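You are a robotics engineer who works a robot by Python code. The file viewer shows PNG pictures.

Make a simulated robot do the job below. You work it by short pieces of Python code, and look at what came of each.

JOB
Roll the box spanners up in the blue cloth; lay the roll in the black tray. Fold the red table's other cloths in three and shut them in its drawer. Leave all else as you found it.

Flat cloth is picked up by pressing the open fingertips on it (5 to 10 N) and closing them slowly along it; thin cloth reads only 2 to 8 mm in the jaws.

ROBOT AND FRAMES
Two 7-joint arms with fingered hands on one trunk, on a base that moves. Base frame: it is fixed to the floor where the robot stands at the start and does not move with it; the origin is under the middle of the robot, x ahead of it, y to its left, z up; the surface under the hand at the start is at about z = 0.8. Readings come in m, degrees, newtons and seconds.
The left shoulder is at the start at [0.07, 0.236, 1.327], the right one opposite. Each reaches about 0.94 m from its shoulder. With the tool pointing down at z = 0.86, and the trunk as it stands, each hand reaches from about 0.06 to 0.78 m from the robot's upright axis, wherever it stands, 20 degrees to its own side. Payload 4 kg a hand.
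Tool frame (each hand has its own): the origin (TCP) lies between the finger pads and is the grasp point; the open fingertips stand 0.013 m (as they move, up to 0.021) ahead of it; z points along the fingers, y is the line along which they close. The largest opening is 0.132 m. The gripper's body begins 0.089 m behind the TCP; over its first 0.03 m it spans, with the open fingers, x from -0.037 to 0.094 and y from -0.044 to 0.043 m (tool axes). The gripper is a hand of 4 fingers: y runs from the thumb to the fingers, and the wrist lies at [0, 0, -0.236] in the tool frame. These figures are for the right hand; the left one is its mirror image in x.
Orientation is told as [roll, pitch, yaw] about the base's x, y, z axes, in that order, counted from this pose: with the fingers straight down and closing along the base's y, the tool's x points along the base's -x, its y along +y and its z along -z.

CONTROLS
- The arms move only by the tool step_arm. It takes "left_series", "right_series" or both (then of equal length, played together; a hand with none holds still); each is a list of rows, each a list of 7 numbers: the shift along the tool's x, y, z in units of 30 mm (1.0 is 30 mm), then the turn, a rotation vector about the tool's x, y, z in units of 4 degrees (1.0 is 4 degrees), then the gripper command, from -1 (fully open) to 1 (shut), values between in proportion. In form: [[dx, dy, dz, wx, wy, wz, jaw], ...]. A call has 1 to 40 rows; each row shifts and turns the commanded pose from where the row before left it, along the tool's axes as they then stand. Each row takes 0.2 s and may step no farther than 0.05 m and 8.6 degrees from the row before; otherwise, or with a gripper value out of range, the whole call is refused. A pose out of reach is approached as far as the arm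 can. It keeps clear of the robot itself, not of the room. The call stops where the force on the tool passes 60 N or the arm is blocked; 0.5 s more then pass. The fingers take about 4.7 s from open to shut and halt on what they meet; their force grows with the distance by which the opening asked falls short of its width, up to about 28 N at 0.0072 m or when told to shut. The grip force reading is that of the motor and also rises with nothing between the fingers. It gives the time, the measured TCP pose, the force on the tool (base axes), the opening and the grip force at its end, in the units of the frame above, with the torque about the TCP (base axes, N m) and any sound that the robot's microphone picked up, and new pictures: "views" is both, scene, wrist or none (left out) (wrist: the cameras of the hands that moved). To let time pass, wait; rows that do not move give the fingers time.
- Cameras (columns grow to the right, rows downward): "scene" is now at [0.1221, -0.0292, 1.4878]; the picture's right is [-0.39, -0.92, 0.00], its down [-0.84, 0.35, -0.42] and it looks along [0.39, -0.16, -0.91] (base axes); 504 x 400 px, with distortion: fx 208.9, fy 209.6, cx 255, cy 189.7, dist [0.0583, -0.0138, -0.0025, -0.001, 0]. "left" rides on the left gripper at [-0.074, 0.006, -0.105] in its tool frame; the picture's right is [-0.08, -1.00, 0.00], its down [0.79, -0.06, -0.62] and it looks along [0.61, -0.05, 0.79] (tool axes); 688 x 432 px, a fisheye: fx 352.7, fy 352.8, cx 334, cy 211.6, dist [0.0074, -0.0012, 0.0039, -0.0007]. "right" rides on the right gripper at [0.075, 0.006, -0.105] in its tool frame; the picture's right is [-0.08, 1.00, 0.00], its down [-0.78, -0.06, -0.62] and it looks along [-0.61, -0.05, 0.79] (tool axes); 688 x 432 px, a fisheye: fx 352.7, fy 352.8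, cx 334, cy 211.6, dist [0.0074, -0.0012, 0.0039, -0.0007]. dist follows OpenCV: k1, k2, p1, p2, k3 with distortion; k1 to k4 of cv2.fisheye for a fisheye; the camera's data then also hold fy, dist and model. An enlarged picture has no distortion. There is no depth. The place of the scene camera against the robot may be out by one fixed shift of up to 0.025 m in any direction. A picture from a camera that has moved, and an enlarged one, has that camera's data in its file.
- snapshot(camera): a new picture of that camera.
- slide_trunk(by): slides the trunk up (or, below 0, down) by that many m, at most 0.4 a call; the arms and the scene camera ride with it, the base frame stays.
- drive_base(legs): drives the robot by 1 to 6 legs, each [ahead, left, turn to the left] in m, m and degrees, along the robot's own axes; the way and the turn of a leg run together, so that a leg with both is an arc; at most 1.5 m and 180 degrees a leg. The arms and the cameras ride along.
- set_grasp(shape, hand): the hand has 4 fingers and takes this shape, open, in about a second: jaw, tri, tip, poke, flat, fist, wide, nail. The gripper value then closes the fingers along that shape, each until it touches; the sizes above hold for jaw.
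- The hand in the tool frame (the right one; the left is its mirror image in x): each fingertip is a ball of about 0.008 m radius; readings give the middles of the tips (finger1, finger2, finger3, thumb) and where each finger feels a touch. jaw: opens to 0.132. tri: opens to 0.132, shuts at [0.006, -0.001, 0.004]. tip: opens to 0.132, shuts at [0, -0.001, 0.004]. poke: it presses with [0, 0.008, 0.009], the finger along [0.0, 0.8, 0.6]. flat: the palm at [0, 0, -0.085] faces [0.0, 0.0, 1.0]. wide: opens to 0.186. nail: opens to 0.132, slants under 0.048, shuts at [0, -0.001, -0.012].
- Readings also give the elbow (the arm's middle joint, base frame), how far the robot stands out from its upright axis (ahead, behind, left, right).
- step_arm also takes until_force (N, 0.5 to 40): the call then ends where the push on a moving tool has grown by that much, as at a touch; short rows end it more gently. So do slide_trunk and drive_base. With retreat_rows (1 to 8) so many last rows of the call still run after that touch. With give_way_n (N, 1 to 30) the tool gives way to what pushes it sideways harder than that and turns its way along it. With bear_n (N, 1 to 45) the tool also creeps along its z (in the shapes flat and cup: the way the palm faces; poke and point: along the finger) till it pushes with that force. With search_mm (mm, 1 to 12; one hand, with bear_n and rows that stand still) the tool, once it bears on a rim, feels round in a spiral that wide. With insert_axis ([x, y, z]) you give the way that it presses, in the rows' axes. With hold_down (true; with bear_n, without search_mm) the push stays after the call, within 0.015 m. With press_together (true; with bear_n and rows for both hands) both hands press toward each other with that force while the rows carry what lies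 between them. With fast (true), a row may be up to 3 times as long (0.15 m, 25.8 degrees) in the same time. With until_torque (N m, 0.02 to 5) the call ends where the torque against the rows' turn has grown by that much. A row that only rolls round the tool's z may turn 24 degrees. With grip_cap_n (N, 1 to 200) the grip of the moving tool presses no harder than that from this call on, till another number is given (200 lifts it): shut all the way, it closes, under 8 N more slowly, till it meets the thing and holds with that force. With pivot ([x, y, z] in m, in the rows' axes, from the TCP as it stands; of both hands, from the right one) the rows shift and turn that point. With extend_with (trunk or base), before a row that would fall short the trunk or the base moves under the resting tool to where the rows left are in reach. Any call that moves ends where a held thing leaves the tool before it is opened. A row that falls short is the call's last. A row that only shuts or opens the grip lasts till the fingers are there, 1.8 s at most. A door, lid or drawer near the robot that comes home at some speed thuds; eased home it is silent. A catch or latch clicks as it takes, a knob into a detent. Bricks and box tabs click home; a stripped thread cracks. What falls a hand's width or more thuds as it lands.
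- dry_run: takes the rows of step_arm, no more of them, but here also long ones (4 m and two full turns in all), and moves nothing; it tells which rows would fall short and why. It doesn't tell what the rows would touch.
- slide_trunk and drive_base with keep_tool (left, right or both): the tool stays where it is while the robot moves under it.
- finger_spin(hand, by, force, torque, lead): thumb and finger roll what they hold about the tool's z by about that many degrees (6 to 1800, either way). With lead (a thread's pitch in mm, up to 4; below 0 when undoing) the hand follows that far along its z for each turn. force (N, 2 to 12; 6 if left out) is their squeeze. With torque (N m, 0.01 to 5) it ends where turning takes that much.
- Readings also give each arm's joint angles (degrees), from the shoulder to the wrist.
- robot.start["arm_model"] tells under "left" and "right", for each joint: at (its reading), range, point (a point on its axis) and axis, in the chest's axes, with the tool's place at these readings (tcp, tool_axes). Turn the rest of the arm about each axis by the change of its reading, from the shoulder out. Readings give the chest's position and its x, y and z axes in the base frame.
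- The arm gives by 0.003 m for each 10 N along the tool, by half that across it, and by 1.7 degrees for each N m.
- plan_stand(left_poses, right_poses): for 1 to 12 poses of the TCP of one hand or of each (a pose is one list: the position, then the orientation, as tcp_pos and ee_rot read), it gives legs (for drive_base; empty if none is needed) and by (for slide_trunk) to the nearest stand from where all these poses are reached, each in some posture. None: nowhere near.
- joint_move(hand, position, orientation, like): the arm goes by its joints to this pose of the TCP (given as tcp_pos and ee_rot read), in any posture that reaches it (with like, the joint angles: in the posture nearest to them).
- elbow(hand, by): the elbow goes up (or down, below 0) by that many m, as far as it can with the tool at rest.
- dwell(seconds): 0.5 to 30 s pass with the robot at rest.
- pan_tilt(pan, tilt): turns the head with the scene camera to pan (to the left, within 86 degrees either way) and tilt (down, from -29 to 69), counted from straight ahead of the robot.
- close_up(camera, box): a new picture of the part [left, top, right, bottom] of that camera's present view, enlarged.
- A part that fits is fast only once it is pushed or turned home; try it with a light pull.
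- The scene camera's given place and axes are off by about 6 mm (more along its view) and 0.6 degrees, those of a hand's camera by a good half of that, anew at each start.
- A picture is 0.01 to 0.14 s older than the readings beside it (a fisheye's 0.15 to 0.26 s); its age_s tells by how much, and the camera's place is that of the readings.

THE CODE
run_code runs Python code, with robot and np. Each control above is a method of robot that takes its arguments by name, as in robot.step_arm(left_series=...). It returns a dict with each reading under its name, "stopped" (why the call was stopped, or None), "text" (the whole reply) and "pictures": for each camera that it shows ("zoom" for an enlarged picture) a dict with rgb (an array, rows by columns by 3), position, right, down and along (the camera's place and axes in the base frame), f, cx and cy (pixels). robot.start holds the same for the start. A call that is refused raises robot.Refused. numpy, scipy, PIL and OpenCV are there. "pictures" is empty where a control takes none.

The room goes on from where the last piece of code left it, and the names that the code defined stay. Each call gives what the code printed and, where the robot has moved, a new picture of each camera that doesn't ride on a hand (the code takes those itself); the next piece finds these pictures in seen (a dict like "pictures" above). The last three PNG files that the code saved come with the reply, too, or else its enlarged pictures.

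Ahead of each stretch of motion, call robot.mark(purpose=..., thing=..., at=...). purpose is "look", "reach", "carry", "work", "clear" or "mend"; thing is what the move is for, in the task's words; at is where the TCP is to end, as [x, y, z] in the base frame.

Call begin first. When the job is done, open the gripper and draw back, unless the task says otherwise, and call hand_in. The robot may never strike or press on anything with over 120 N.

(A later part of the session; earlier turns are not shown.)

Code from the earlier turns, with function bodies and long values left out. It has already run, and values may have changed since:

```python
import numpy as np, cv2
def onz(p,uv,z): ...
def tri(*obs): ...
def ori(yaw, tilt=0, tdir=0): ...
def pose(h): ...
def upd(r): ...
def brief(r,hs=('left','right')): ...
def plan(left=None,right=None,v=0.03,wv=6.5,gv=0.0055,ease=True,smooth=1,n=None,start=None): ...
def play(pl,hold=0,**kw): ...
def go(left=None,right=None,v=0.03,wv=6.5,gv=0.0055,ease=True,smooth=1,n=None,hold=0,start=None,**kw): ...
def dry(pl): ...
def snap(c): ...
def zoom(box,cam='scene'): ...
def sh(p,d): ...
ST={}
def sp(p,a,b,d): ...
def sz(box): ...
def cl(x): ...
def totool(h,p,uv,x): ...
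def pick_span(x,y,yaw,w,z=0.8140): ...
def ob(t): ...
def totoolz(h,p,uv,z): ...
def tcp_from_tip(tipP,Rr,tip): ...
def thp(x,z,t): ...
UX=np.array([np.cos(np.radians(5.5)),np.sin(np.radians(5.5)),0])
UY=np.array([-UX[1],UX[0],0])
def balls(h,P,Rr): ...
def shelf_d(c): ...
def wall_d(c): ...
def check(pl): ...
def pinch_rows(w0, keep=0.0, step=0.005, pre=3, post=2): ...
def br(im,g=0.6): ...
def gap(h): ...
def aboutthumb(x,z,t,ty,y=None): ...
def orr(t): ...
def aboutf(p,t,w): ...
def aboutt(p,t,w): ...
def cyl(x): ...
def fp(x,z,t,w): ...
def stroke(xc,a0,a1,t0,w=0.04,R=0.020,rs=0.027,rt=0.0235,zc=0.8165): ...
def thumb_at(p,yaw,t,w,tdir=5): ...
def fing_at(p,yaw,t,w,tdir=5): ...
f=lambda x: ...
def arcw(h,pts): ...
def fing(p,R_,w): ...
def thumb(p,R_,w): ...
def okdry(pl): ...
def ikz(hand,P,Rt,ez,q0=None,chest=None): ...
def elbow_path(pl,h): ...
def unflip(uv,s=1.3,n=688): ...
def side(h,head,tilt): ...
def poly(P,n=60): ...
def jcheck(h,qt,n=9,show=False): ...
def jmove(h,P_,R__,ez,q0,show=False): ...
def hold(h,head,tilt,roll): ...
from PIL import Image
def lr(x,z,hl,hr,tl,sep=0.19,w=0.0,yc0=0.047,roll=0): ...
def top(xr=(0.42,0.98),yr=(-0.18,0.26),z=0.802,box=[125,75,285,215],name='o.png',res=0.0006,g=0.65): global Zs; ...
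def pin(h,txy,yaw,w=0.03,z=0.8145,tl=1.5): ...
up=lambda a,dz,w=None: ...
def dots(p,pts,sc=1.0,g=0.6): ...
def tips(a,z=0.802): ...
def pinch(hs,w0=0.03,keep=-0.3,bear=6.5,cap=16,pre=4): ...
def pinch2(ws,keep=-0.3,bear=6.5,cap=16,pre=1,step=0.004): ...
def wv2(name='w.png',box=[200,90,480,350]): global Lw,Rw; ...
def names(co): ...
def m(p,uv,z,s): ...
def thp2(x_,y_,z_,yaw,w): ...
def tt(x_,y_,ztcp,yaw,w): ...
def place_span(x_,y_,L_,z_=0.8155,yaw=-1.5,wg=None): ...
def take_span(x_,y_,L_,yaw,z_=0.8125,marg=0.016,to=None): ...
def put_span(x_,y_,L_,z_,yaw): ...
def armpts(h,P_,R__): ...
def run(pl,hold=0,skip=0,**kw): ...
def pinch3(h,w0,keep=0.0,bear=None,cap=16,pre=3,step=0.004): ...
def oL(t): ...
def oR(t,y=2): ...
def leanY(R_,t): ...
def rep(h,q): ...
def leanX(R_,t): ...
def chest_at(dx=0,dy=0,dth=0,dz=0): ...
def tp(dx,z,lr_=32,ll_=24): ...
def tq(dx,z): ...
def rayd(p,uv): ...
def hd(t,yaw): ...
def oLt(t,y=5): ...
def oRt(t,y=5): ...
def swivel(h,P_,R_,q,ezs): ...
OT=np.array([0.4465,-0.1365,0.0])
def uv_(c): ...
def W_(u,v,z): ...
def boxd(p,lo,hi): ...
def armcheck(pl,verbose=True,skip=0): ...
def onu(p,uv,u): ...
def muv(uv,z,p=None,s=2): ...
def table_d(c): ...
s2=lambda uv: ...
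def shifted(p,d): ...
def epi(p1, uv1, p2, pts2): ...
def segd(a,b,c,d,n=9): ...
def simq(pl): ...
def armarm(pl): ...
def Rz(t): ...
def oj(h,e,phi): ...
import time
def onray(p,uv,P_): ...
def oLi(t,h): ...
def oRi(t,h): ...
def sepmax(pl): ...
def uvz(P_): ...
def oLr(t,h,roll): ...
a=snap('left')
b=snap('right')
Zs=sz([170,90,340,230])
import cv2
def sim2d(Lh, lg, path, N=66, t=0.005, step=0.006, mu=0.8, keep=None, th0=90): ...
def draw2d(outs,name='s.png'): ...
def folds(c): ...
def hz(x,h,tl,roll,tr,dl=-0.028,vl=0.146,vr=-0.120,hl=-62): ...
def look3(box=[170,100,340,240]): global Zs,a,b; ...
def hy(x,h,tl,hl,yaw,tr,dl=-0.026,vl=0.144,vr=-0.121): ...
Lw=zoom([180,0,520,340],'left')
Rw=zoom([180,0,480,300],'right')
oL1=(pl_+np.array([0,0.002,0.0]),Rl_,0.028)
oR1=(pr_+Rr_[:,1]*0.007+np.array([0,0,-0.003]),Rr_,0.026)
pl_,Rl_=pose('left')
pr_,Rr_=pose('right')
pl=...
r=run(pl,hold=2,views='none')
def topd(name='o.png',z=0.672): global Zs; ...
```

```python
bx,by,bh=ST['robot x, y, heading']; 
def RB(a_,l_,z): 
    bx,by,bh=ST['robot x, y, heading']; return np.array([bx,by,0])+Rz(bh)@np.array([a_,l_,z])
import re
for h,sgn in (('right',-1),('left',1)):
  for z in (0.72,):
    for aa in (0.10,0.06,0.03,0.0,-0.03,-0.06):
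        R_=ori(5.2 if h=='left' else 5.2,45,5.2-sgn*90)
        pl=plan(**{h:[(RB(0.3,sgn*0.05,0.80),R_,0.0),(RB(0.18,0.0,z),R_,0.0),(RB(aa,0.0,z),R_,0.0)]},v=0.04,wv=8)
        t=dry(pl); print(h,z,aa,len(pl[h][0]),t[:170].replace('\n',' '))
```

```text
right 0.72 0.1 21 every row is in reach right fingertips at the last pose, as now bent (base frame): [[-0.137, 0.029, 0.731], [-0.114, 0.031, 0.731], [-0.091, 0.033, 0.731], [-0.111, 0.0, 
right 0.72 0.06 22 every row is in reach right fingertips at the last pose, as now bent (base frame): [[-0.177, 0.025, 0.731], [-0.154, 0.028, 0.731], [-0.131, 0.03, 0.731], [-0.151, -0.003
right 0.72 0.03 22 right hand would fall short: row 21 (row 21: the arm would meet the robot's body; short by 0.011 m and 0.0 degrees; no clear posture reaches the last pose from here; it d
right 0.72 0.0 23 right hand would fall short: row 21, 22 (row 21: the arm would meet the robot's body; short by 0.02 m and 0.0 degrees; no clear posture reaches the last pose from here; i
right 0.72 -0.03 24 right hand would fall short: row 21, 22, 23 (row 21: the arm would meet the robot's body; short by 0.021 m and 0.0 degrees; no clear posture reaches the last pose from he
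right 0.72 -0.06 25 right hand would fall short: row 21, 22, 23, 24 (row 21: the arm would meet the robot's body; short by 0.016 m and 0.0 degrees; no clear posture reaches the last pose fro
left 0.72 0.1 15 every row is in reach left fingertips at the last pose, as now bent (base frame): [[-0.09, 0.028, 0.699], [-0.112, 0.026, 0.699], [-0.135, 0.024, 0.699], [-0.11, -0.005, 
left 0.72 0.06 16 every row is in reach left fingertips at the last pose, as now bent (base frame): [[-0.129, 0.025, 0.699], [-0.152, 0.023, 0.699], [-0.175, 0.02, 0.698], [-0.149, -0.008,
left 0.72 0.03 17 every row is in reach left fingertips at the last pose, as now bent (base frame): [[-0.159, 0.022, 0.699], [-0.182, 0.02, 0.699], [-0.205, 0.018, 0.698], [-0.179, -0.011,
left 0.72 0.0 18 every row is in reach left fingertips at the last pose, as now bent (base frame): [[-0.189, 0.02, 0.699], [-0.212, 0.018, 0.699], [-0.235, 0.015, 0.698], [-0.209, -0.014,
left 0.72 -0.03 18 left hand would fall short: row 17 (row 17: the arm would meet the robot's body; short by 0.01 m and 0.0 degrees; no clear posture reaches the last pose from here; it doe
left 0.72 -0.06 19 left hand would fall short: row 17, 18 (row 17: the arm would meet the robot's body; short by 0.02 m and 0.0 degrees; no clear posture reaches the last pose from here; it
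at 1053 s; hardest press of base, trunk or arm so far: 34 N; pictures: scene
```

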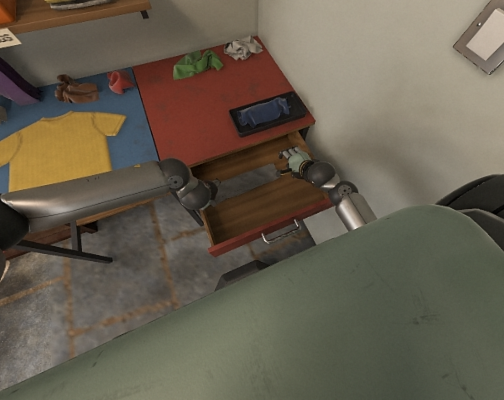

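```python
robot.mark(purpose='reach',thing='green cloth',at=[0.76,-0.12,0.95])
pl=plan(left=[(RB(0.44,0.06,0.97),ori(60,45,-20),0.03)],right=[(RB(0.58,-0.25,0.90),ori(-130,52,5),0.035),(RB(0.69,-0.21,0.96),oRt(60,5),0.04)])
print(armarm(pl))
r=run(pl,hold=0,views='none'); brief(r)
r=upd(robot.drive_base(legs=[[0.27,0,0]])); brief(r); print(ST['robot x, y, heading'])
b=snap('right'); Image.fromarray(br(b['rgb'])).save('w.png')
Zs=sz([175,65,305,150]); Image.fromarray(br(Zs['rgb'])).resize((1008,792)).save('z.png')
```

```text
(0.162, {'left': (array([ 65.,  46., -96., 138., -42., -66., -69.]), np.float64(0.0)), 'right': (array([  8., -21.,  12., 104.,   5., -48.,  62.]), np.float64(0.0))})
rows 17 clear: shelf 0.378 wall 0.158 hands 0.187
left arm clear: shelf 0.529 wall 0.495 table 0.176 hand-table 0.064 q [ 65.  46. -96. 138. -42. -66. -69.] elb [0.0508, 0.4953, 1.2173]
right arm clear: shelf 0.469 wall 0.115 table 0.137 hand-table 0.106 q [  8. -21.  12. 104.   5. -48.  62.] elb [-0.0566, -0.0977, 1.0116]
t 1057.0 stopped: None
left p [0.2217, 0.1047, 0.9687] rot [-44.5, -6.8, 62.8] F [-1.5, -0.8, -1.4] w 0.0281 gf 0.0 elb [0.0499, 0.4969, 1.2159] q [64.8, 46.5, -96.3, 138.2, -41.9, -65.9, -69.2]
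right p [0.4946, -0.1418, 0.9608] rot [0.0, 60.1, -174.5] F [0.6, 0.4, -0.2] w 0.0371 gf 0.1 elb [-0.0608, -0.1661, 0.991] q [5.3, -8.9, 2.2, 104.6, 5.0, -49.2, 77.7]
  | left joints allow a turn about the tool's z of: [140.0, -360.0]
  | right joints allow a turn about the tool's z of: [0.0, -360.0]
  | hardest press of base, trunk or arm so far: 34 N
  | stops so far: 2
t 1060.5 stopped: None
left p [0.489, 0.1308, 0.969] rot [-44.5, -6.8, 62.9] F [-1.6, -1.0, -1.2] w 0.0281 gf 0.0 elb [0.316, 0.5231, 1.2172] q [64.8, 46.5, -96.5, 138.1, -41.3, -65.9, -69.7]
right p [0.7622, -0.1157, 0.9611] rot [0.1, 60.0, -174.4] F [0.2, 0.3, -0.1] w 0.0371 gf 0.1 elb [0.2078, -0.156, 0.9899] q [5.2, -5.9, -0.1, 104.6, 5.3, -49.3, 81.1]
  | hardest press of base, trunk or arm so far: 34 N
  | stops so far: 2
[0.0564, 0.0277, 5.6]
at 1061 s; hardest press of base, trunk or arm so far: 34 N; pictures: scene, w.png, z.png
```

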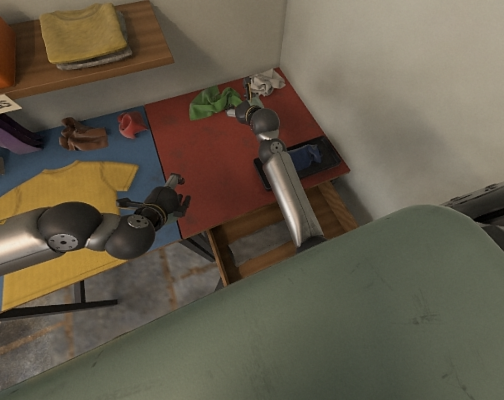

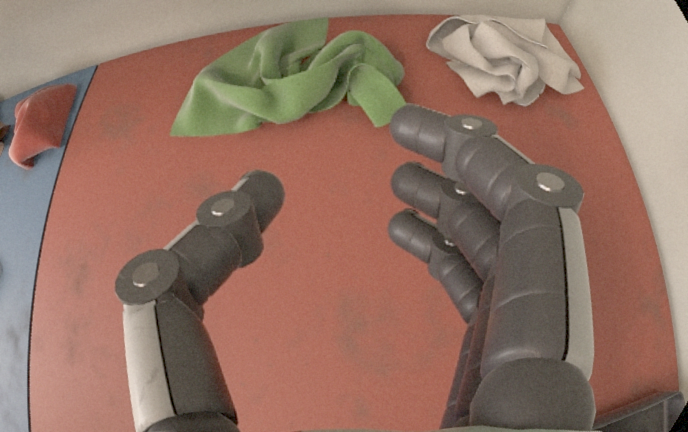

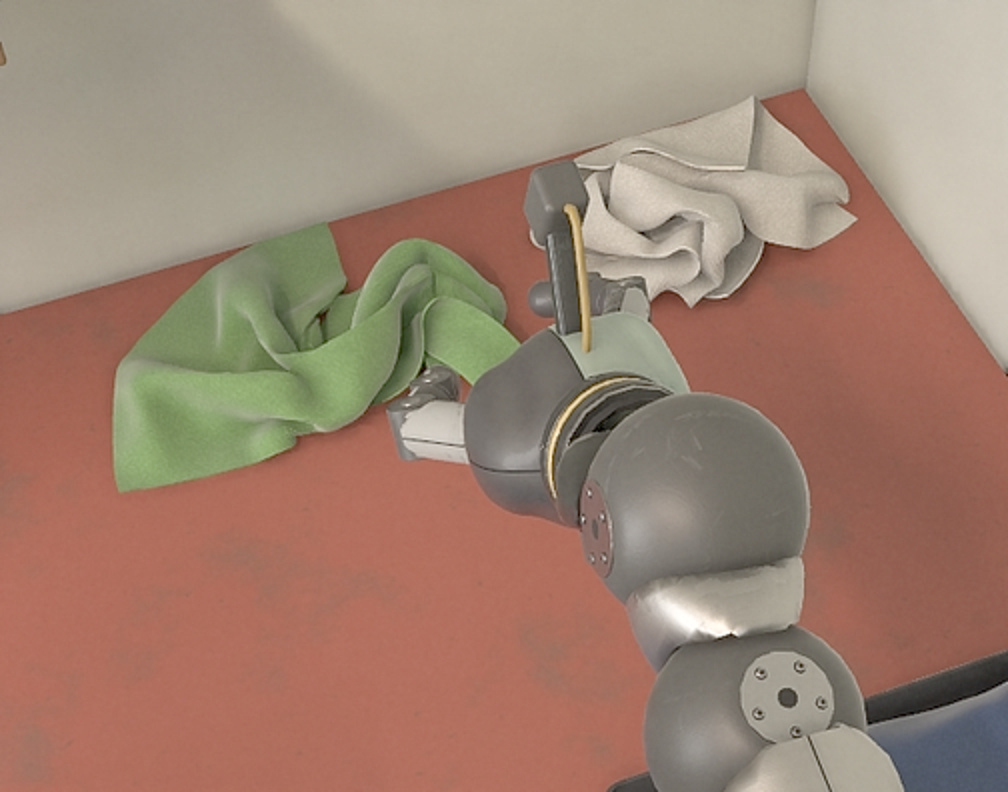

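```python
Rw=zoom([150,0,430,200],'right'); Image.fromarray(br(Rw['rgb'])).save('w.png')
print('corner',tri((b,(171,135)),(Zs,s2((118,492)))),f(onz(b,(171,135),0.803)))
print('far corner',tri((b,(329,18)),(Zs,s2((329,222)))))
Rw2=zoom([410,0,610,200],'right'); Image.fromarray(br(Rw2['rgb'],0.8)).save('w2.png')
a=snap('left'); Image.fromarray(br(a['rgb'])).save('w3.png')
```

```text
corner (array([0.9081, 0.0827, 0.7907]), [0.0023464394655741687, 0.0023464394655740707]) [0.9021, 0.0756, 0.803]
far corner (array([ 1.0869, -0.0803,  0.7914]), [0.004369794733634649, 0.004369794733634689])
at 1061 s; hardest press of base, trunk or arm so far: 34 N; pictures: w.png, w2.png, w3.png
```

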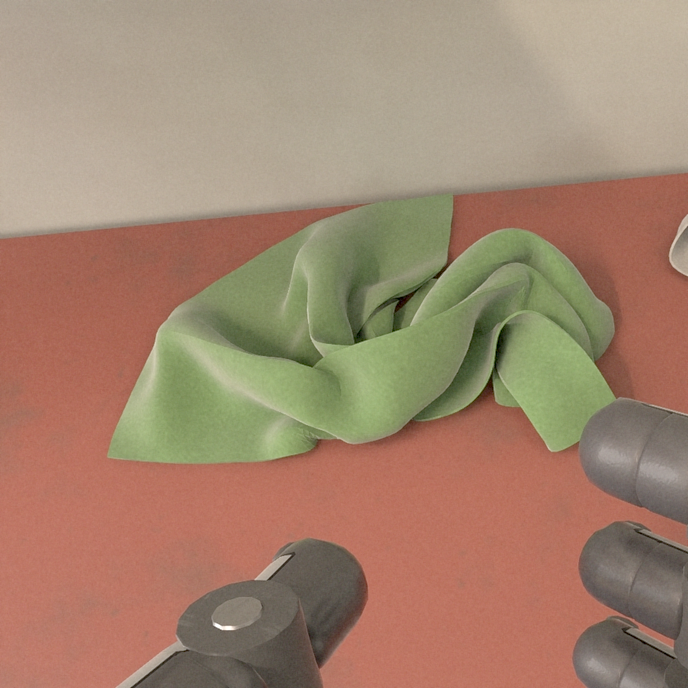

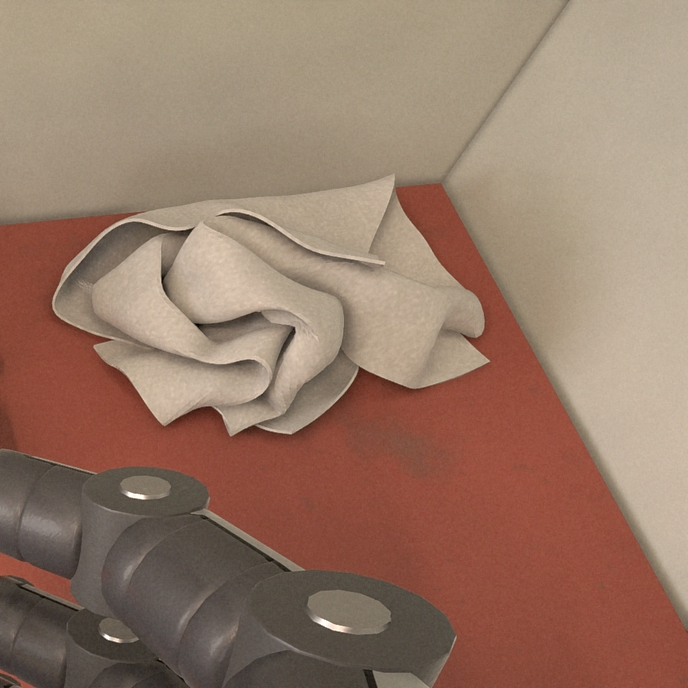

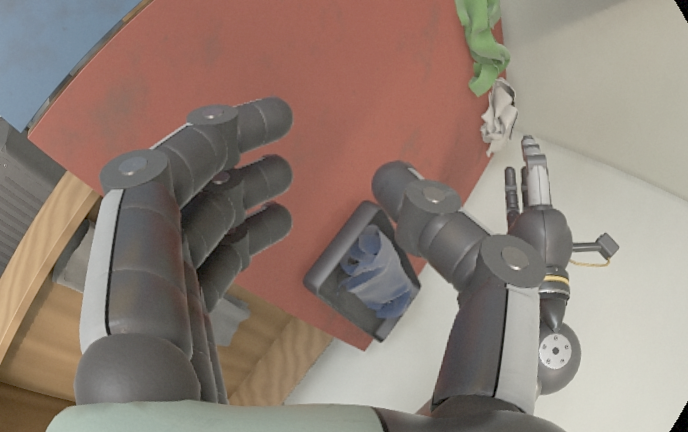

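```python
Rw=zoom([320,35,430,145],'right'); Lw=zoom([440,20,530,110],'left'); Image.fromarray(np.hstack([br(Lw['rgb'],0.8),br(Rw['rgb'],0.8)])).save('w.png')
```

```text
at 1061 s; hardest press of base, trunk or arm so far: 34 N; pictures: w.png
```

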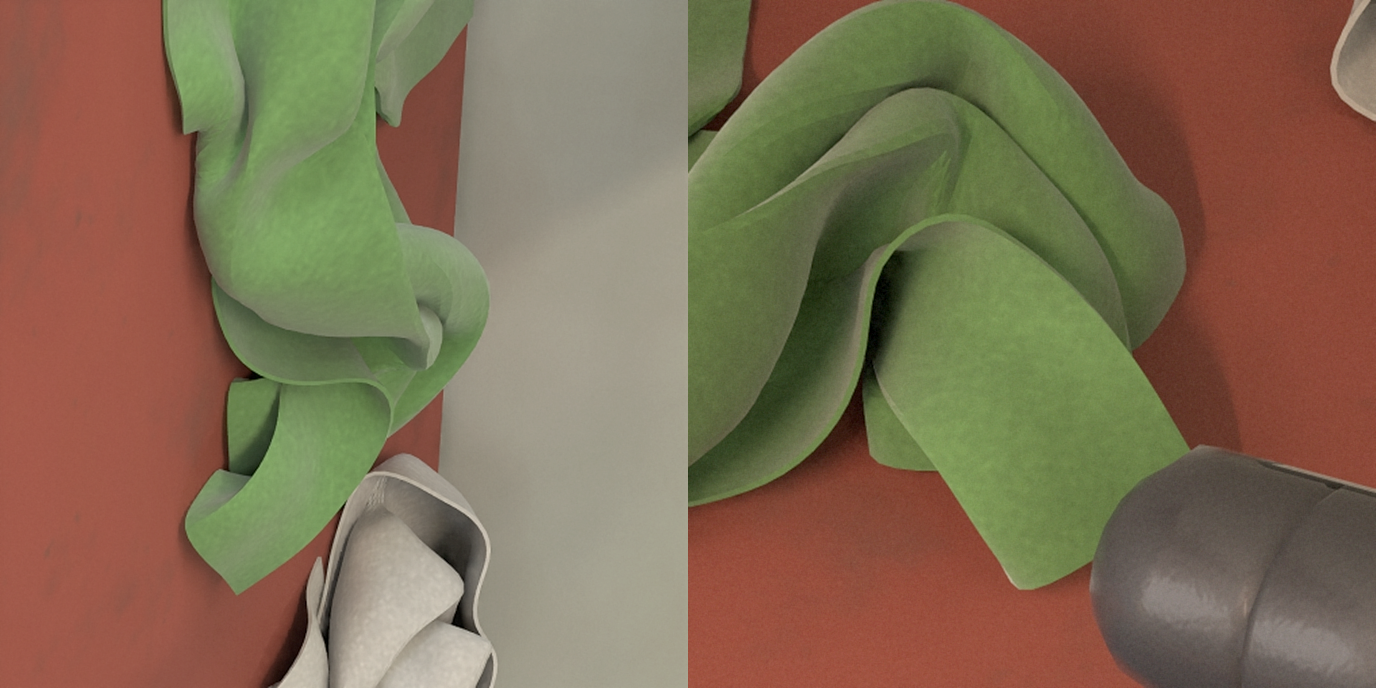

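```python
print('fold end',tri((Lw,(186,522)),(Rw,(1022-688,588))))
print('corner',epi(Lw,(236,595),Rw,[(1130-688,348),(1190-688,450),(1230-688,520)]))
print('apex',tri((Lw,(392,415)),(Rw,(950-688,215))))
print('edge',epi(Lw,(330,530),Rw,[(1010-688,235),(1090-688,300),(1130-688,348),(1190-688,450)]))
print('under',tri((Lw,(229,385)),(Rw,(870-688,455))))
print(f(Lw['position']),f(Rw['position']))
```

```text
fold end (array([ 0.9027, -0.1412,  0.8033]), [0.003767914787444615, 0.0037679147874446406])
corner ([0.9125, -0.1749, 0.8123], 0.0018, array([542., 520.]))
apex (array([ 0.9436, -0.1274,  0.845 ]), [0.004823876305982459, 0.004823876305982357])
edge ([0.9253, -0.1586, 0.8331], 0.0, array([463., 384.]))
under (array([ 0.9304, -0.114 ,  0.803 ]), [0.0046908876099121056, 0.004690887609912233])
[0.45, 0.2237, 1.0482] [0.7094, -0.127, 1.0783]
at 1061 s; hardest press of base, trunk or arm so far: 34 N; pictures: none, as the robot has not moved
```

```python
robot.mark(purpose='reach',thing='green cloth',at=[0.92,-0.147,0.83])
r=upd(robot.slide_trunk(by=-0.10)); brief(r)
Rg=oRt(45,22); G=np.array([0.922,-0.148,0.831])
pl=plan(right=[(G+np.array([-0.035,-0.012,0.04]),Rg,0.055)],v=0.025)
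pl2=plan(right=[(G+np.array([-0.035,-0.012,0.04]),Rg,0.055),(G,Rg,0.055)]); print(armcheck(pl2),okdry(pl2))
r=run(pl,hold=2,views='none'); brief(r,('right',))
Rw1=Rw; Rw=zoom([210,0,470,260],'right'); Image.fromarray(br(Rw['rgb'],0.7)).save('w.png')
```

```text
t 1062.3 stopped: None
left p [0.4885, 0.1303, 0.8699] rot [-44.6, -6.7, 62.8] F [-1.6, -0.9, -1.5] w 0.0281 gf 0.0 elb [0.316, 0.5231, 1.117] q [64.8, 46.6, -96.4, 138.2, -41.2, -65.9, -69.8]
right p [0.7622, -0.1163, 0.8623] rot [0.1, 60.1, -174.4] F [0.5, 0.4, -0.3] w 0.0371 gf 0.1 elb [0.2081, -0.157, 0.8899] q [5.3, -5.9, 0.0, 104.6, 5.2, -49.4, 81.2]
  | hardest press of base, trunk or arm so far: 34 N
  | stops so far: 2
right arm clear: shelf 0.231 wall 0.145 table 0.085 hand-table 0.026 q [ 44.   1.  19.  51. -20. -53.  75.] elb [0.4114, -0.1856, 1.0023]
0.08475803430702739 True
rows 8 clear: shelf 0.210 wall 0.176 hands 0.224
right arm clear: shelf 0.235 wall 0.140 table 0.085 hand-table 0.047 q [ 39.  -2.  22.  68. -26. -65.  79.] elb [0.3868, -0.1738, 0.9777]
t 1064.4 stopped: None
right p [0.8865, -0.1597, 0.8707] rot [-0.1, 45.1, -158.0] F [-0.2, 0.6, 0.6] w 0.0536 gf 0.1 elb [0.3839, -0.1761, 0.975] q [37.9, -2.0, 22.1, 69.3, -27.4, -64.8, 80.7]
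  | left_mean force: [-1.6, -0.86, -1.34]
  | right_mean force: [0.14, 0.48, 0.55]
  | right joints allow a turn about the tool's z of: [110.0, -360.0]
  | hardest press of base, trunk or arm so far: 34 N
  | stops so far: 2
at 1064 s; hardest press of base, trunk or arm so far: 34 N; pictures: scene, w.png
```

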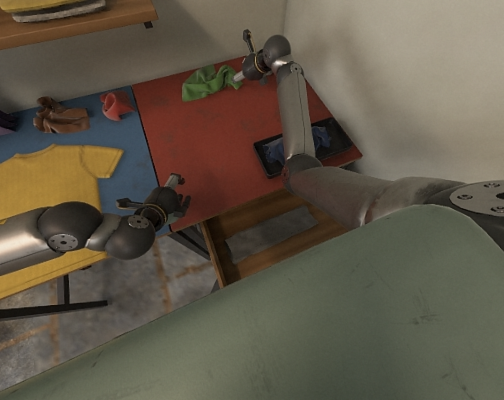

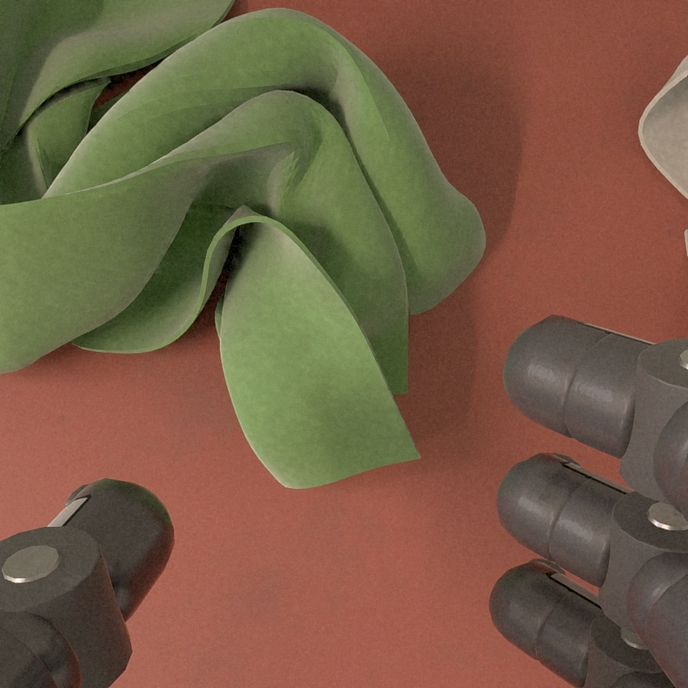

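```python
print('corner',tri((Rw,(419,458)),(Lw,(236,595))))
print('fold end',tri((Rw,(290,487)),(Rw1,(1022-688,588))))
print('apex',tri((Rw,(245,209)),(Rw1,(950-688,215))))
for uv in [(385,370),(335,280)]: print('edge',epi(Rw,uv,Rw1,[(1010-688,235),(1090-688,300),(1130-688,348),(1190-688,450)]), epi(Rw,uv,Lw,[(236,595),(330,530),(370,470),(392,415)]))
print('behind',f(onz(Rw,(407,393),0.804)), 'left side',f(onz(Rw,(220,340),0.815)),f(onz(Rw,(190,335),0.806)))
```

```text
corner (array([ 0.916 , -0.1734,  0.812 ]), [0.005241832539950214, 0.005241832539950257])
fold end (array([ 0.9052, -0.14  ,  0.8046]), [0.0009066881628049687, 0.0009066881628051226])
apex (array([ 0.9458, -0.1234,  0.8511]), [0.0023948380745115864, 0.0023948380745118314])
edge ([0.9316, -0.1569, 0.8309], 0.0001, array([451., 363.])) ([0.9306, -0.1571, 0.8334], 0.0, array([340., 515.]))
edge ([0.9442, -0.1412, 0.8397], 0.0001, array([358., 264.])) ([0.9449, -0.141, 0.838], 0.0001, array([382., 440.]))
behind [0.9375, -0.1614, 0.804] left side [0.9326, -0.1139, 0.815] [0.9347, -0.103, 0.806]
at 1064 s; hardest press of base, trunk or arm so far: 34 N; pictures: none, as the robot has not moved
```

```python
Rg=oRt(40,28); G=np.array([0.9205,-0.150,0.8275])
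print([f(G+Rg@np.array(t)) for t in ([0,0.028,0.005],[-0.023,0.028,0.005],[0,-0.03,0.004])])
robot.mark(purpose='reach',thing='green cloth',at=G.tolist())
pl=plan(right=[(G+np.array([-0.006,-0.003,0.016]),Rg,0.044),(G,Rg,0.042)],v=0.014)
r=run(pl,hold=1,views='none'); brief(r,('right',))
Rw=zoom([210,60,470,320],'right'); im1=br(Rw['rgb'],0.7)
r=run(plan(right=[(G,Rg,0.0)]),hold=2,views='none',grip_cap_n=16); brief(r,('right',)); print(gap('right'))
Rw=zoom([210,60,470,320],'right'); Image.fromarray(np.hstack([im1,br(Rw['rgb'],0.7)])).save('w.png')
```

```text
[[0.9365, -0.1732, 0.8237], [0.9209, -0.1815, 0.8089], [0.9087, -0.1223, 0.8244]]
rows 7 clear: shelf 0.233 wall 0.141 hands 0.393
right arm clear: shelf 0.234 wall 0.130 table 0.123 hand-table 0.026 q [ 49.   3.  19.  43. -24. -57.  73.] elb [0.4327, -0.1999, 1.0274]
t 1066.7 stopped: None
right p [0.9211, -0.1492, 0.8268] rot [0.2, 39.9, -152.2] F [0.0, 0.1, 1.7] w 0.0436 gf 0.1 elb [0.429, -0.1989, 1.023] q [48.4, 2.8, 18.5, 44.6, -23.9, -57.7, 74.0]
  | right_touch: [-, -, [-0.0277, 0.0292, 0.0146], -]
  | right joints allow a turn about the tool's z of: [250.0, -360.0]
  | hardest press of base, trunk or arm so far: 34 N
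  | stops so far: 2
rows 10 clear: shelf 0.244 wall 0.140 hands 0.418
right arm clear: shelf 0.234 wall 0.132 table 0.126 hand-table 0.025 q [ 49.   3.  19.  43. -24. -57.  73.] elb [0.4328, -0.2, 1.027]
t 1069.9 stopped: None
right p [0.9205, -0.1497, 0.8274] rot [0.1, 39.8, -151.8] F [-0.1, 0.3, 0.7] w 0.0014 gf 16.2 elb [0.4299, -0.1991, 1.024] q [48.5, 3.0, 18.9, 44.5, -24.6, -58.0, 73.8]
  | left_mean force: [-1.57, -0.84, -1.42]
  | right_mean force: [-0.19, 0.4, 0.7]
  | right joints allow a turn about the tool's z of: [250.0, -360.0]
  | hardest press of base, trunk or arm so far: 34 N
  | stops so far: 2
0.0177
at 1070 s; hardest press of base, trunk or arm so far: 34 N; pictures: scene, w.png
```

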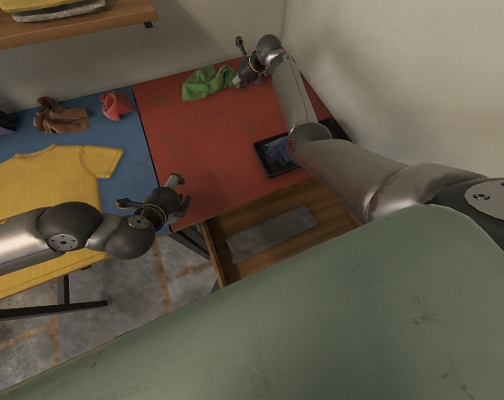

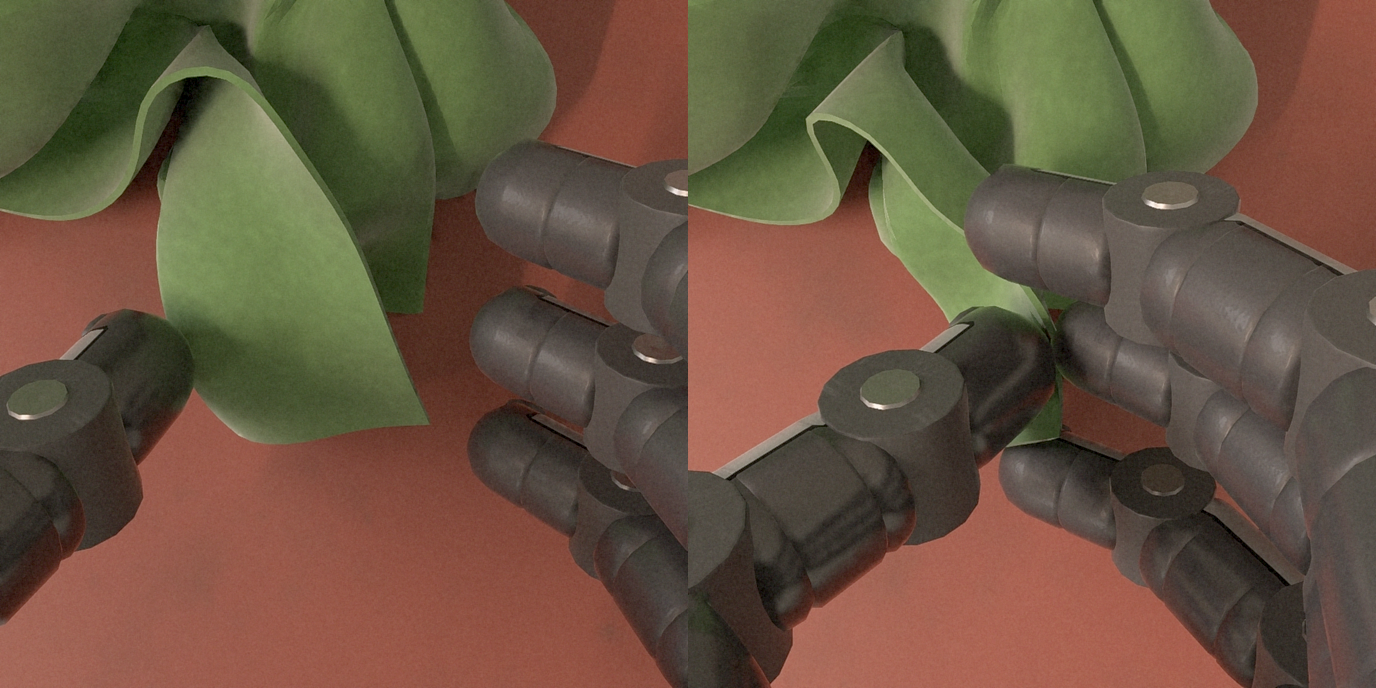

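```python
robot.mark(purpose='carry',thing='green cloth',at=[0.78,-0.08,1.0])
pl=plan(right=[(np.array([0.90,-0.13,0.875]),oRt(46,22),0.0),(np.array([0.84,-0.09,0.96]),oRt(56,14),0.0)],v=0.018)
r=run(pl,hold=2,views='none'); brief(r,('right',)); print(gap('right'))
Rw=zoom([210,60,470,320],'right'); b=snap('right'); Image.fromarray(br(Rw['rgb'],0.7)).save('w.png'); Image.fromarray(br(b['rgb'],0.7)).save('w2.png')
```

```text
rows 12 clear: shelf 0.139 wall 0.141 hands 0.306
right arm clear: shelf 0.172 wall 0.132 table 0.112 hand-table 0.026 q [ 26.  -7.   6.  95. -11. -66.  86.] elb [0.3269, -0.1439, 0.9355]
t 1073.8 stopped: None
right p [0.8399, -0.0906, 0.9605] rot [-0.5, 55.9, -166.3] F [0.4, 0.5, -0.1] w 0.0 gf 16.4 elb [0.3259, -0.145, 0.935] q [26.3, -6.5, 6.6, 95.7, -12.1, -66.3, 87.5]
  | left_mean force: [-1.58, -0.86, -1.56]
  | right_mean force: [0.23, 0.42, -0.07]
  | right joints allow a turn about the tool's z of: [20.0, -360.0]
  | hardest press of base, trunk or arm so far: 34 N
  | stops so far: 2
0.0175
at 1074 s; hardest press of base, trunk or arm so far: 34 N; pictures: scene, w.png, w2.png
```

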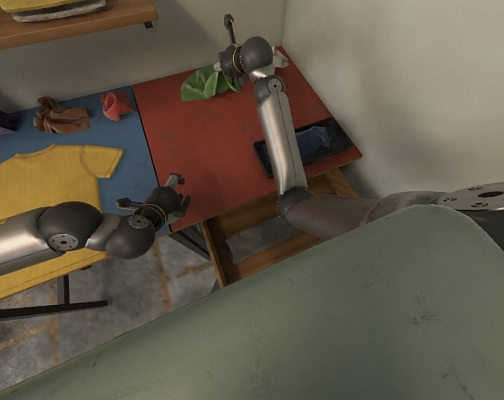

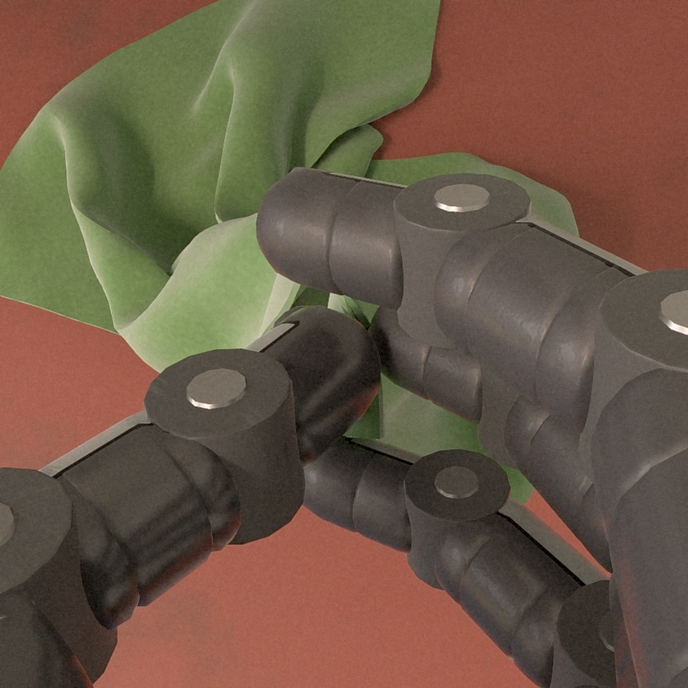

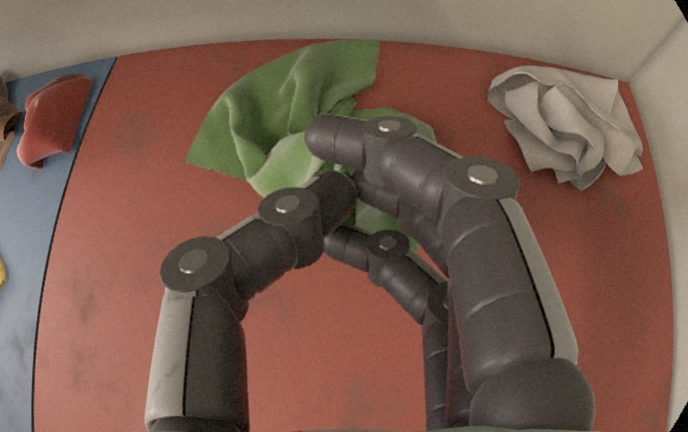

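```python
robot.mark(purpose='carry',thing='green cloth',at=[0.40,-0.03,1.25])
pl=plan(right=[(np.array([0.765,-0.05,1.08]),oRt(66,12),0.0),(np.array([0.72,0.0,1.25]),oRt(76,12),0.0)],v=0.026)
print(armarm(pl))
r=run(pl,hold=0,views='none'); brief(r,('right',)); print(gap('right'))
r=upd(robot.drive_base(legs=[[-0.32,0,0]])); brief(r); print(ST['robot x, y, heading'],gap('right'))
look3([130,40,290,180])
```

```text
(0.206, {'left': (array([ 65.,  46., -96., 138., -42., -66., -69.]), 0), 'right': (array([ 45.,  12., -29., 124.,  10., -89., 108.]), np.float64(0.0))})
rows 15 clear: shelf 0.096 wall 0.231 hands 0.279
right arm clear: shelf 0.173 wall 0.185 table 0.112 hand-table 0.149 q [ 45.  11. -28. 124.   9. -89. 109.] elb [0.414, -0.2255, 1.0058]
t 1077.2 stopped: None
right p [0.7191, -0.0005, 1.2495] rot [0.6, 76.1, -167.6] F [0.5, 0.2, -1.3] w 0.0 gf 16.3 elb [0.418, -0.2359, 1.0121] q [45.8, 13.2, -31.1, 125.1, 14.9, -89.2, 106.5]
  | right joints allow a turn about the tool's z of: [100.0, -330.0]
  | hardest press of base, trunk or arm so far: 34 N
  | stops so far: 2
0.0175
t 1080.1 stopped: stopped in leg 1: the held thing left the tool; the commanded pose is now the measured one
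left p [0.2583, 0.1084, 0.8697] rot [-44.6, -6.8, 62.9] F [-1.1, -0.6, -1.7] w 0.0281 gf 0.1 elb [0.087, 0.4999, 1.116] q [64.8, 46.5, -96.3, 138.3, -41.9, -66.0, -69.2]
right p [0.4872, -0.0225, 1.2508] rot [0.8, 76.3, -167.3] F [0.9, 0.2, -0.7] w 0.0 gf 16.2 elb [0.1889, -0.2591, 1.0119] q [45.8, 13.3, -31.2, 125.3, 14.9, -89.3, 106.5]
  | hardest press of base, trunk or arm so far: 34 N
  | stops so far: 2
  | stopped in leg 1: the held thing left the tool; the commanded pose is now the measured one
[-0.1731, 0.0098, 5.4] 0.0137
at 1080 s; hardest press of base, trunk or arm so far: 34 N; pictures: scene, w.png, z.png
```

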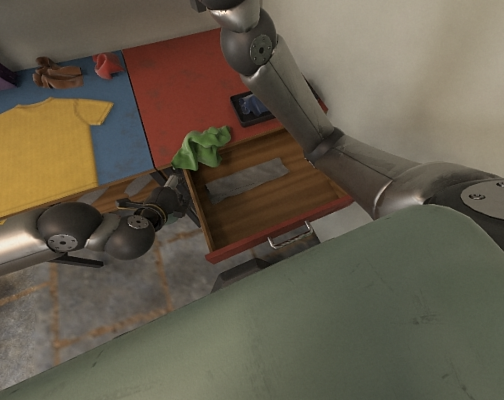

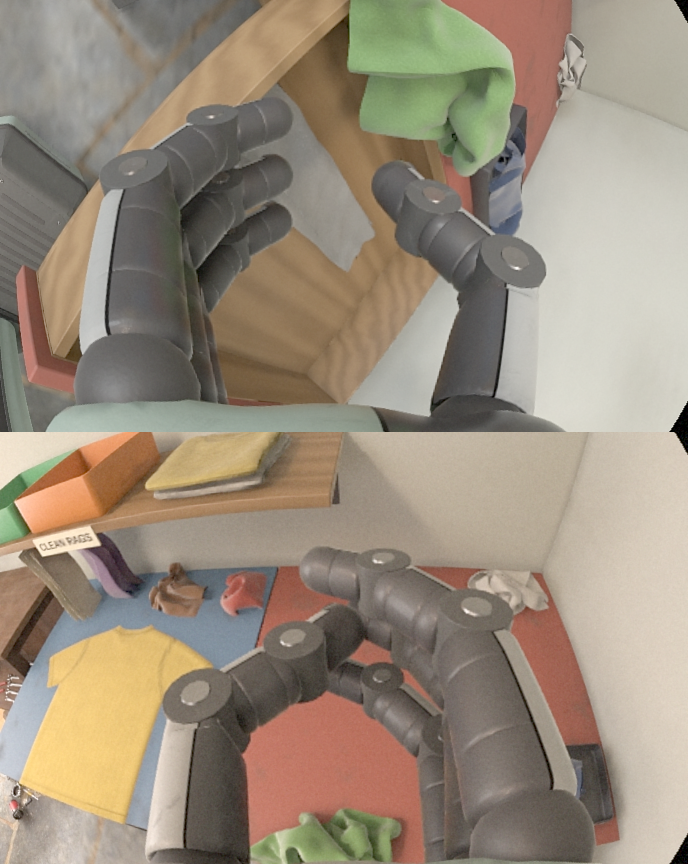

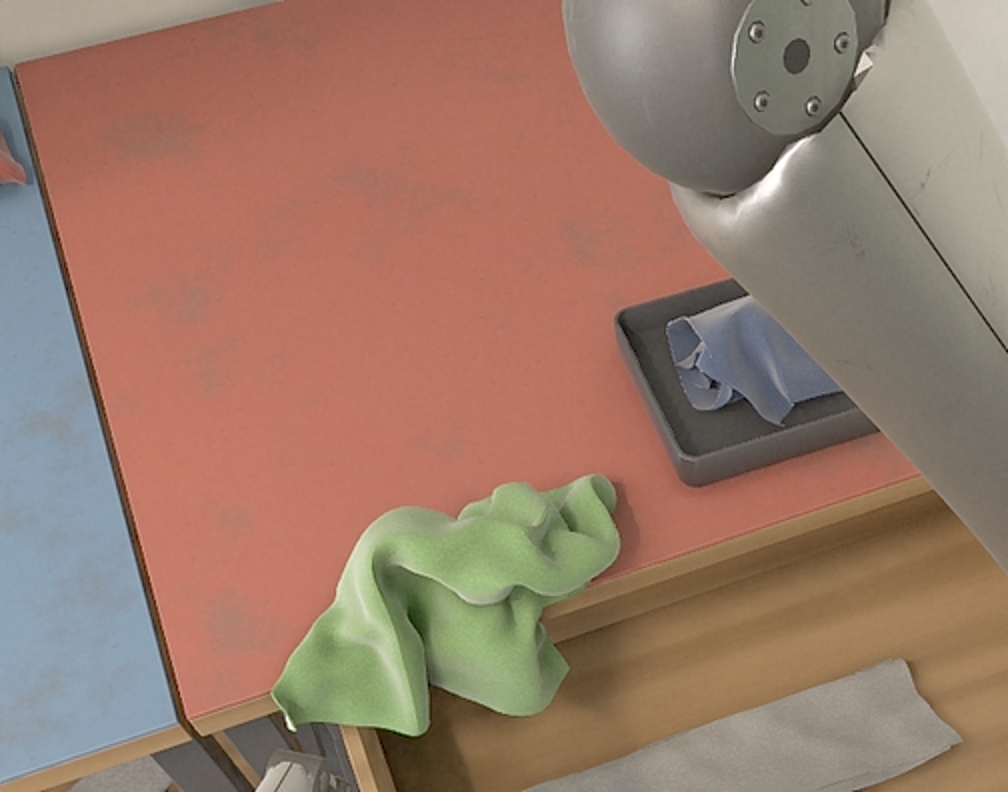

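```python
time.sleep(1.0)
Zs=sz([160,115,240,180]); Image.fromarray(br(Zs['rgb'])).resize((1008,792)).save('z.png')
Lw=zoom([320,0,540,220],'left'); Image.fromarray(br(Lw['rgb'],0.7)).save('w.png')
```

```text
at 1080 s; hardest press of base, trunk or arm so far: 34 N; pictures: z.png, w.png
```

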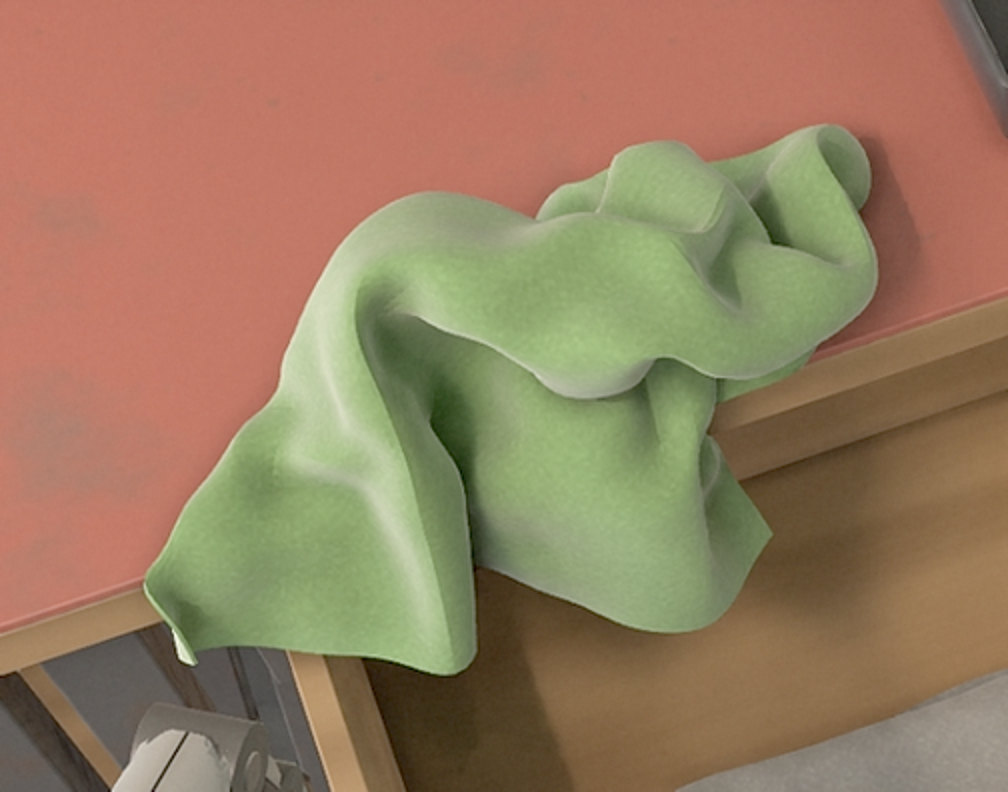

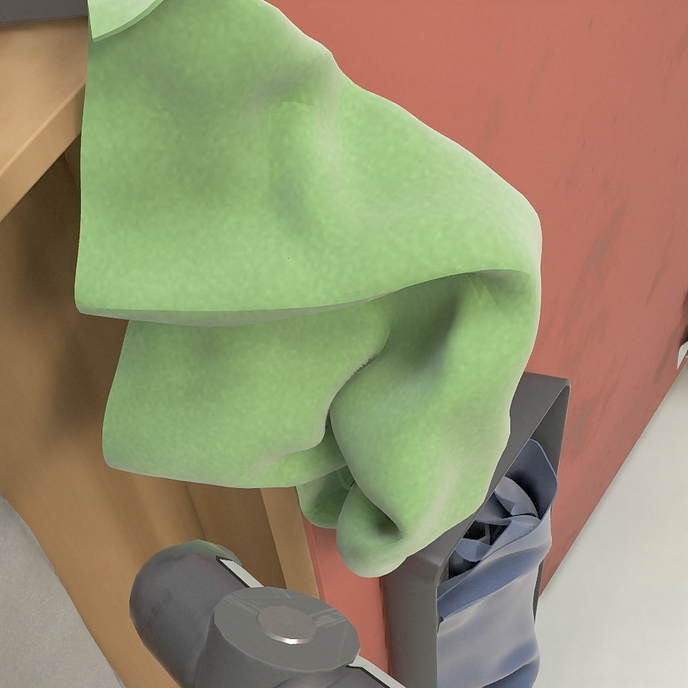

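```python
def T(*obs): P_,e=tri(*obs); return uvz(P_),round(e[0],4)
print('tip',T((Lw,(93,40)),(Zs,s2((186,664)))), T((Lw,(93,40)),(Zs,s2((174,632)))))
print('fold1',T((Lw,(77,305)),(Zs,s2((455,673)))))
print('fold2',T((Lw,(106,462)),(Zs,s2((690,630)))))
print('side',T((Lw,(331,57)),(Zs,s2((277,397)))))
print('top',T((Lw,(540,240)),(Zs,s2((430,193)))))
for z in (0.74,0.76,0.78): print(uvz(m(Zs,(772,533),z,2)))
print(uvz(pose('left')[0]),uvz(Lw['position']))
a=snap('left'); Lw2=zoom([290,0,410,120],'left'); Z2=sz([166,150,196,174]); Image.fromarray(br(Lw2['rgb'],0.7)).save('w.png'); Image.fromarray(br(Z2['rgb'])).save('z.png')
```

```text
tip (array([-0.041,  0.277,  0.794]), 0.0015) (array([-0.035,  0.276,  0.793]), 0.0057)
fold1 (array([-0.055,  0.213,  0.77 ]), 0.0011)
fold2 (array([-0.061,  0.148,  0.758]), 0.002)
side (array([0.026, 0.231, 0.806]), 0.0005)
top (array([0.033, 0.174, 0.858]), 0.0016)
[-0.024  0.114  0.74 ]
[-0.038  0.116  0.76 ]
[-0.051  0.118  0.78 ]
[-0.164  0.262  0.87 ] [-0.194  0.358  0.949]
at 1080 s; hardest press of base, trunk or arm so far: 34 N; pictures: w.png, z.png
```

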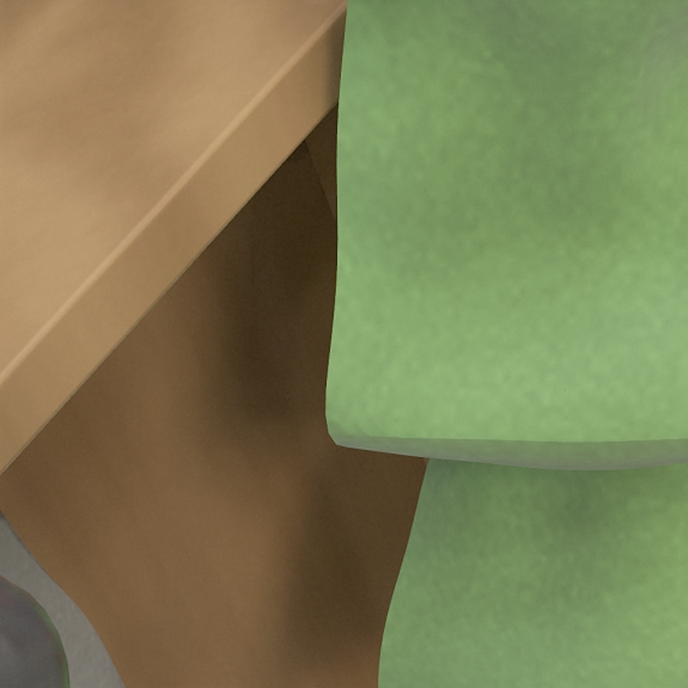

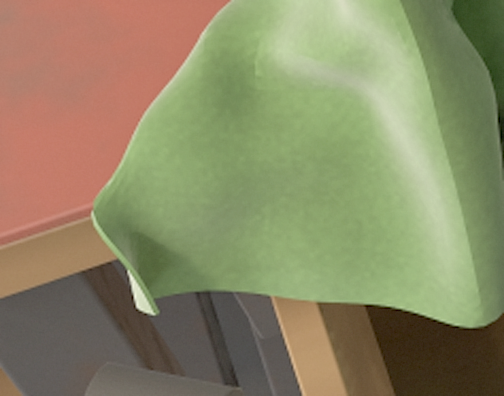

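```python
robot.mark(purpose='mend',thing='green cloth',at=W_(-0.035,0.277,0.80).tolist())
Lh_=(W_(-0.06,0.278,0.865),ori(5,28,0),0.035)
Rw_=(W_(-0.17,0.02,0.90),oRt(72,38),0.035)
pl=plan(left=[Lh_],right=[(W_(-0.05,0.02,1.10),oRt(75,20),0.02),Rw_]); print(armarm(pl))
r=run(pl,hold=2,views='none'); brief(r)
Lw1=Lw; Zs1=Zs
Lw=zoom([210,0,470,260],'left'); Rw=zoom([170,0,490,320],'right'); Image.fromarray(np.hstack([br(Lw['rgb'],0.7),br(Rw['rgb'],0.7)])).save('w.png')
```

```text
(0.163, {'left': (array([ 84.,  28., -98., 112., -75., -36., -99.]), np.float64(0.0)), 'right': (array([  -5.,  -22.,   11.,  142.,   83., -114.,  -37.]), np.float64(0.0188))})
rows 17 clear: shelf 0.354 wall 0.189 hands 0.205
left arm clear: shelf 0.460 wall 0.543 table 0.193 hand-table 0.090 q [ 84.  28. -98. 112. -75. -36. -99.] elb [0.1796, 0.4126, 1.1947]
right arm clear: shelf 0.485 wall 0.177 table 0.090 hand-table 0.127 q [  -5.  -22.   11.  142.   83. -114.  -37.] elb [-0.0916, -0.0954, 0.9052]
right hand would fall short: row 7, 8, 9, 10, 11, 12, 13, 14, 15, 16, 17 (row 7: the arm would meet the robot's body; short by 0.027 m and 1.0 degrees; another posture of the arm reaches the last pose; with extend_with the robot looks for a place from which the rows are in reach)
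left fingertips at the last pose, as now bent (base frame): [[0.382, 0.16, 0.869], [0.362, 0.158, 0.859], [0.342, 0.155
Traceback (most recent call last):
  File "code392", line 5, in <module>
    r=run(pl,hold=2,views='none'); brief(r)
  File "code276", line 16, in run
    c=check(pl); assert min(c)>0.002,'clearance'; assert armcheck(pl,skip=skip)>0.005,'arm clearance'; assert okdry(pl),'reach'
                                                                                                              ~~~~~^^^^
AssertionError: reach
at 1080 s; hardest press of base, trunk or arm so far: 34 N; pictures: scene
```

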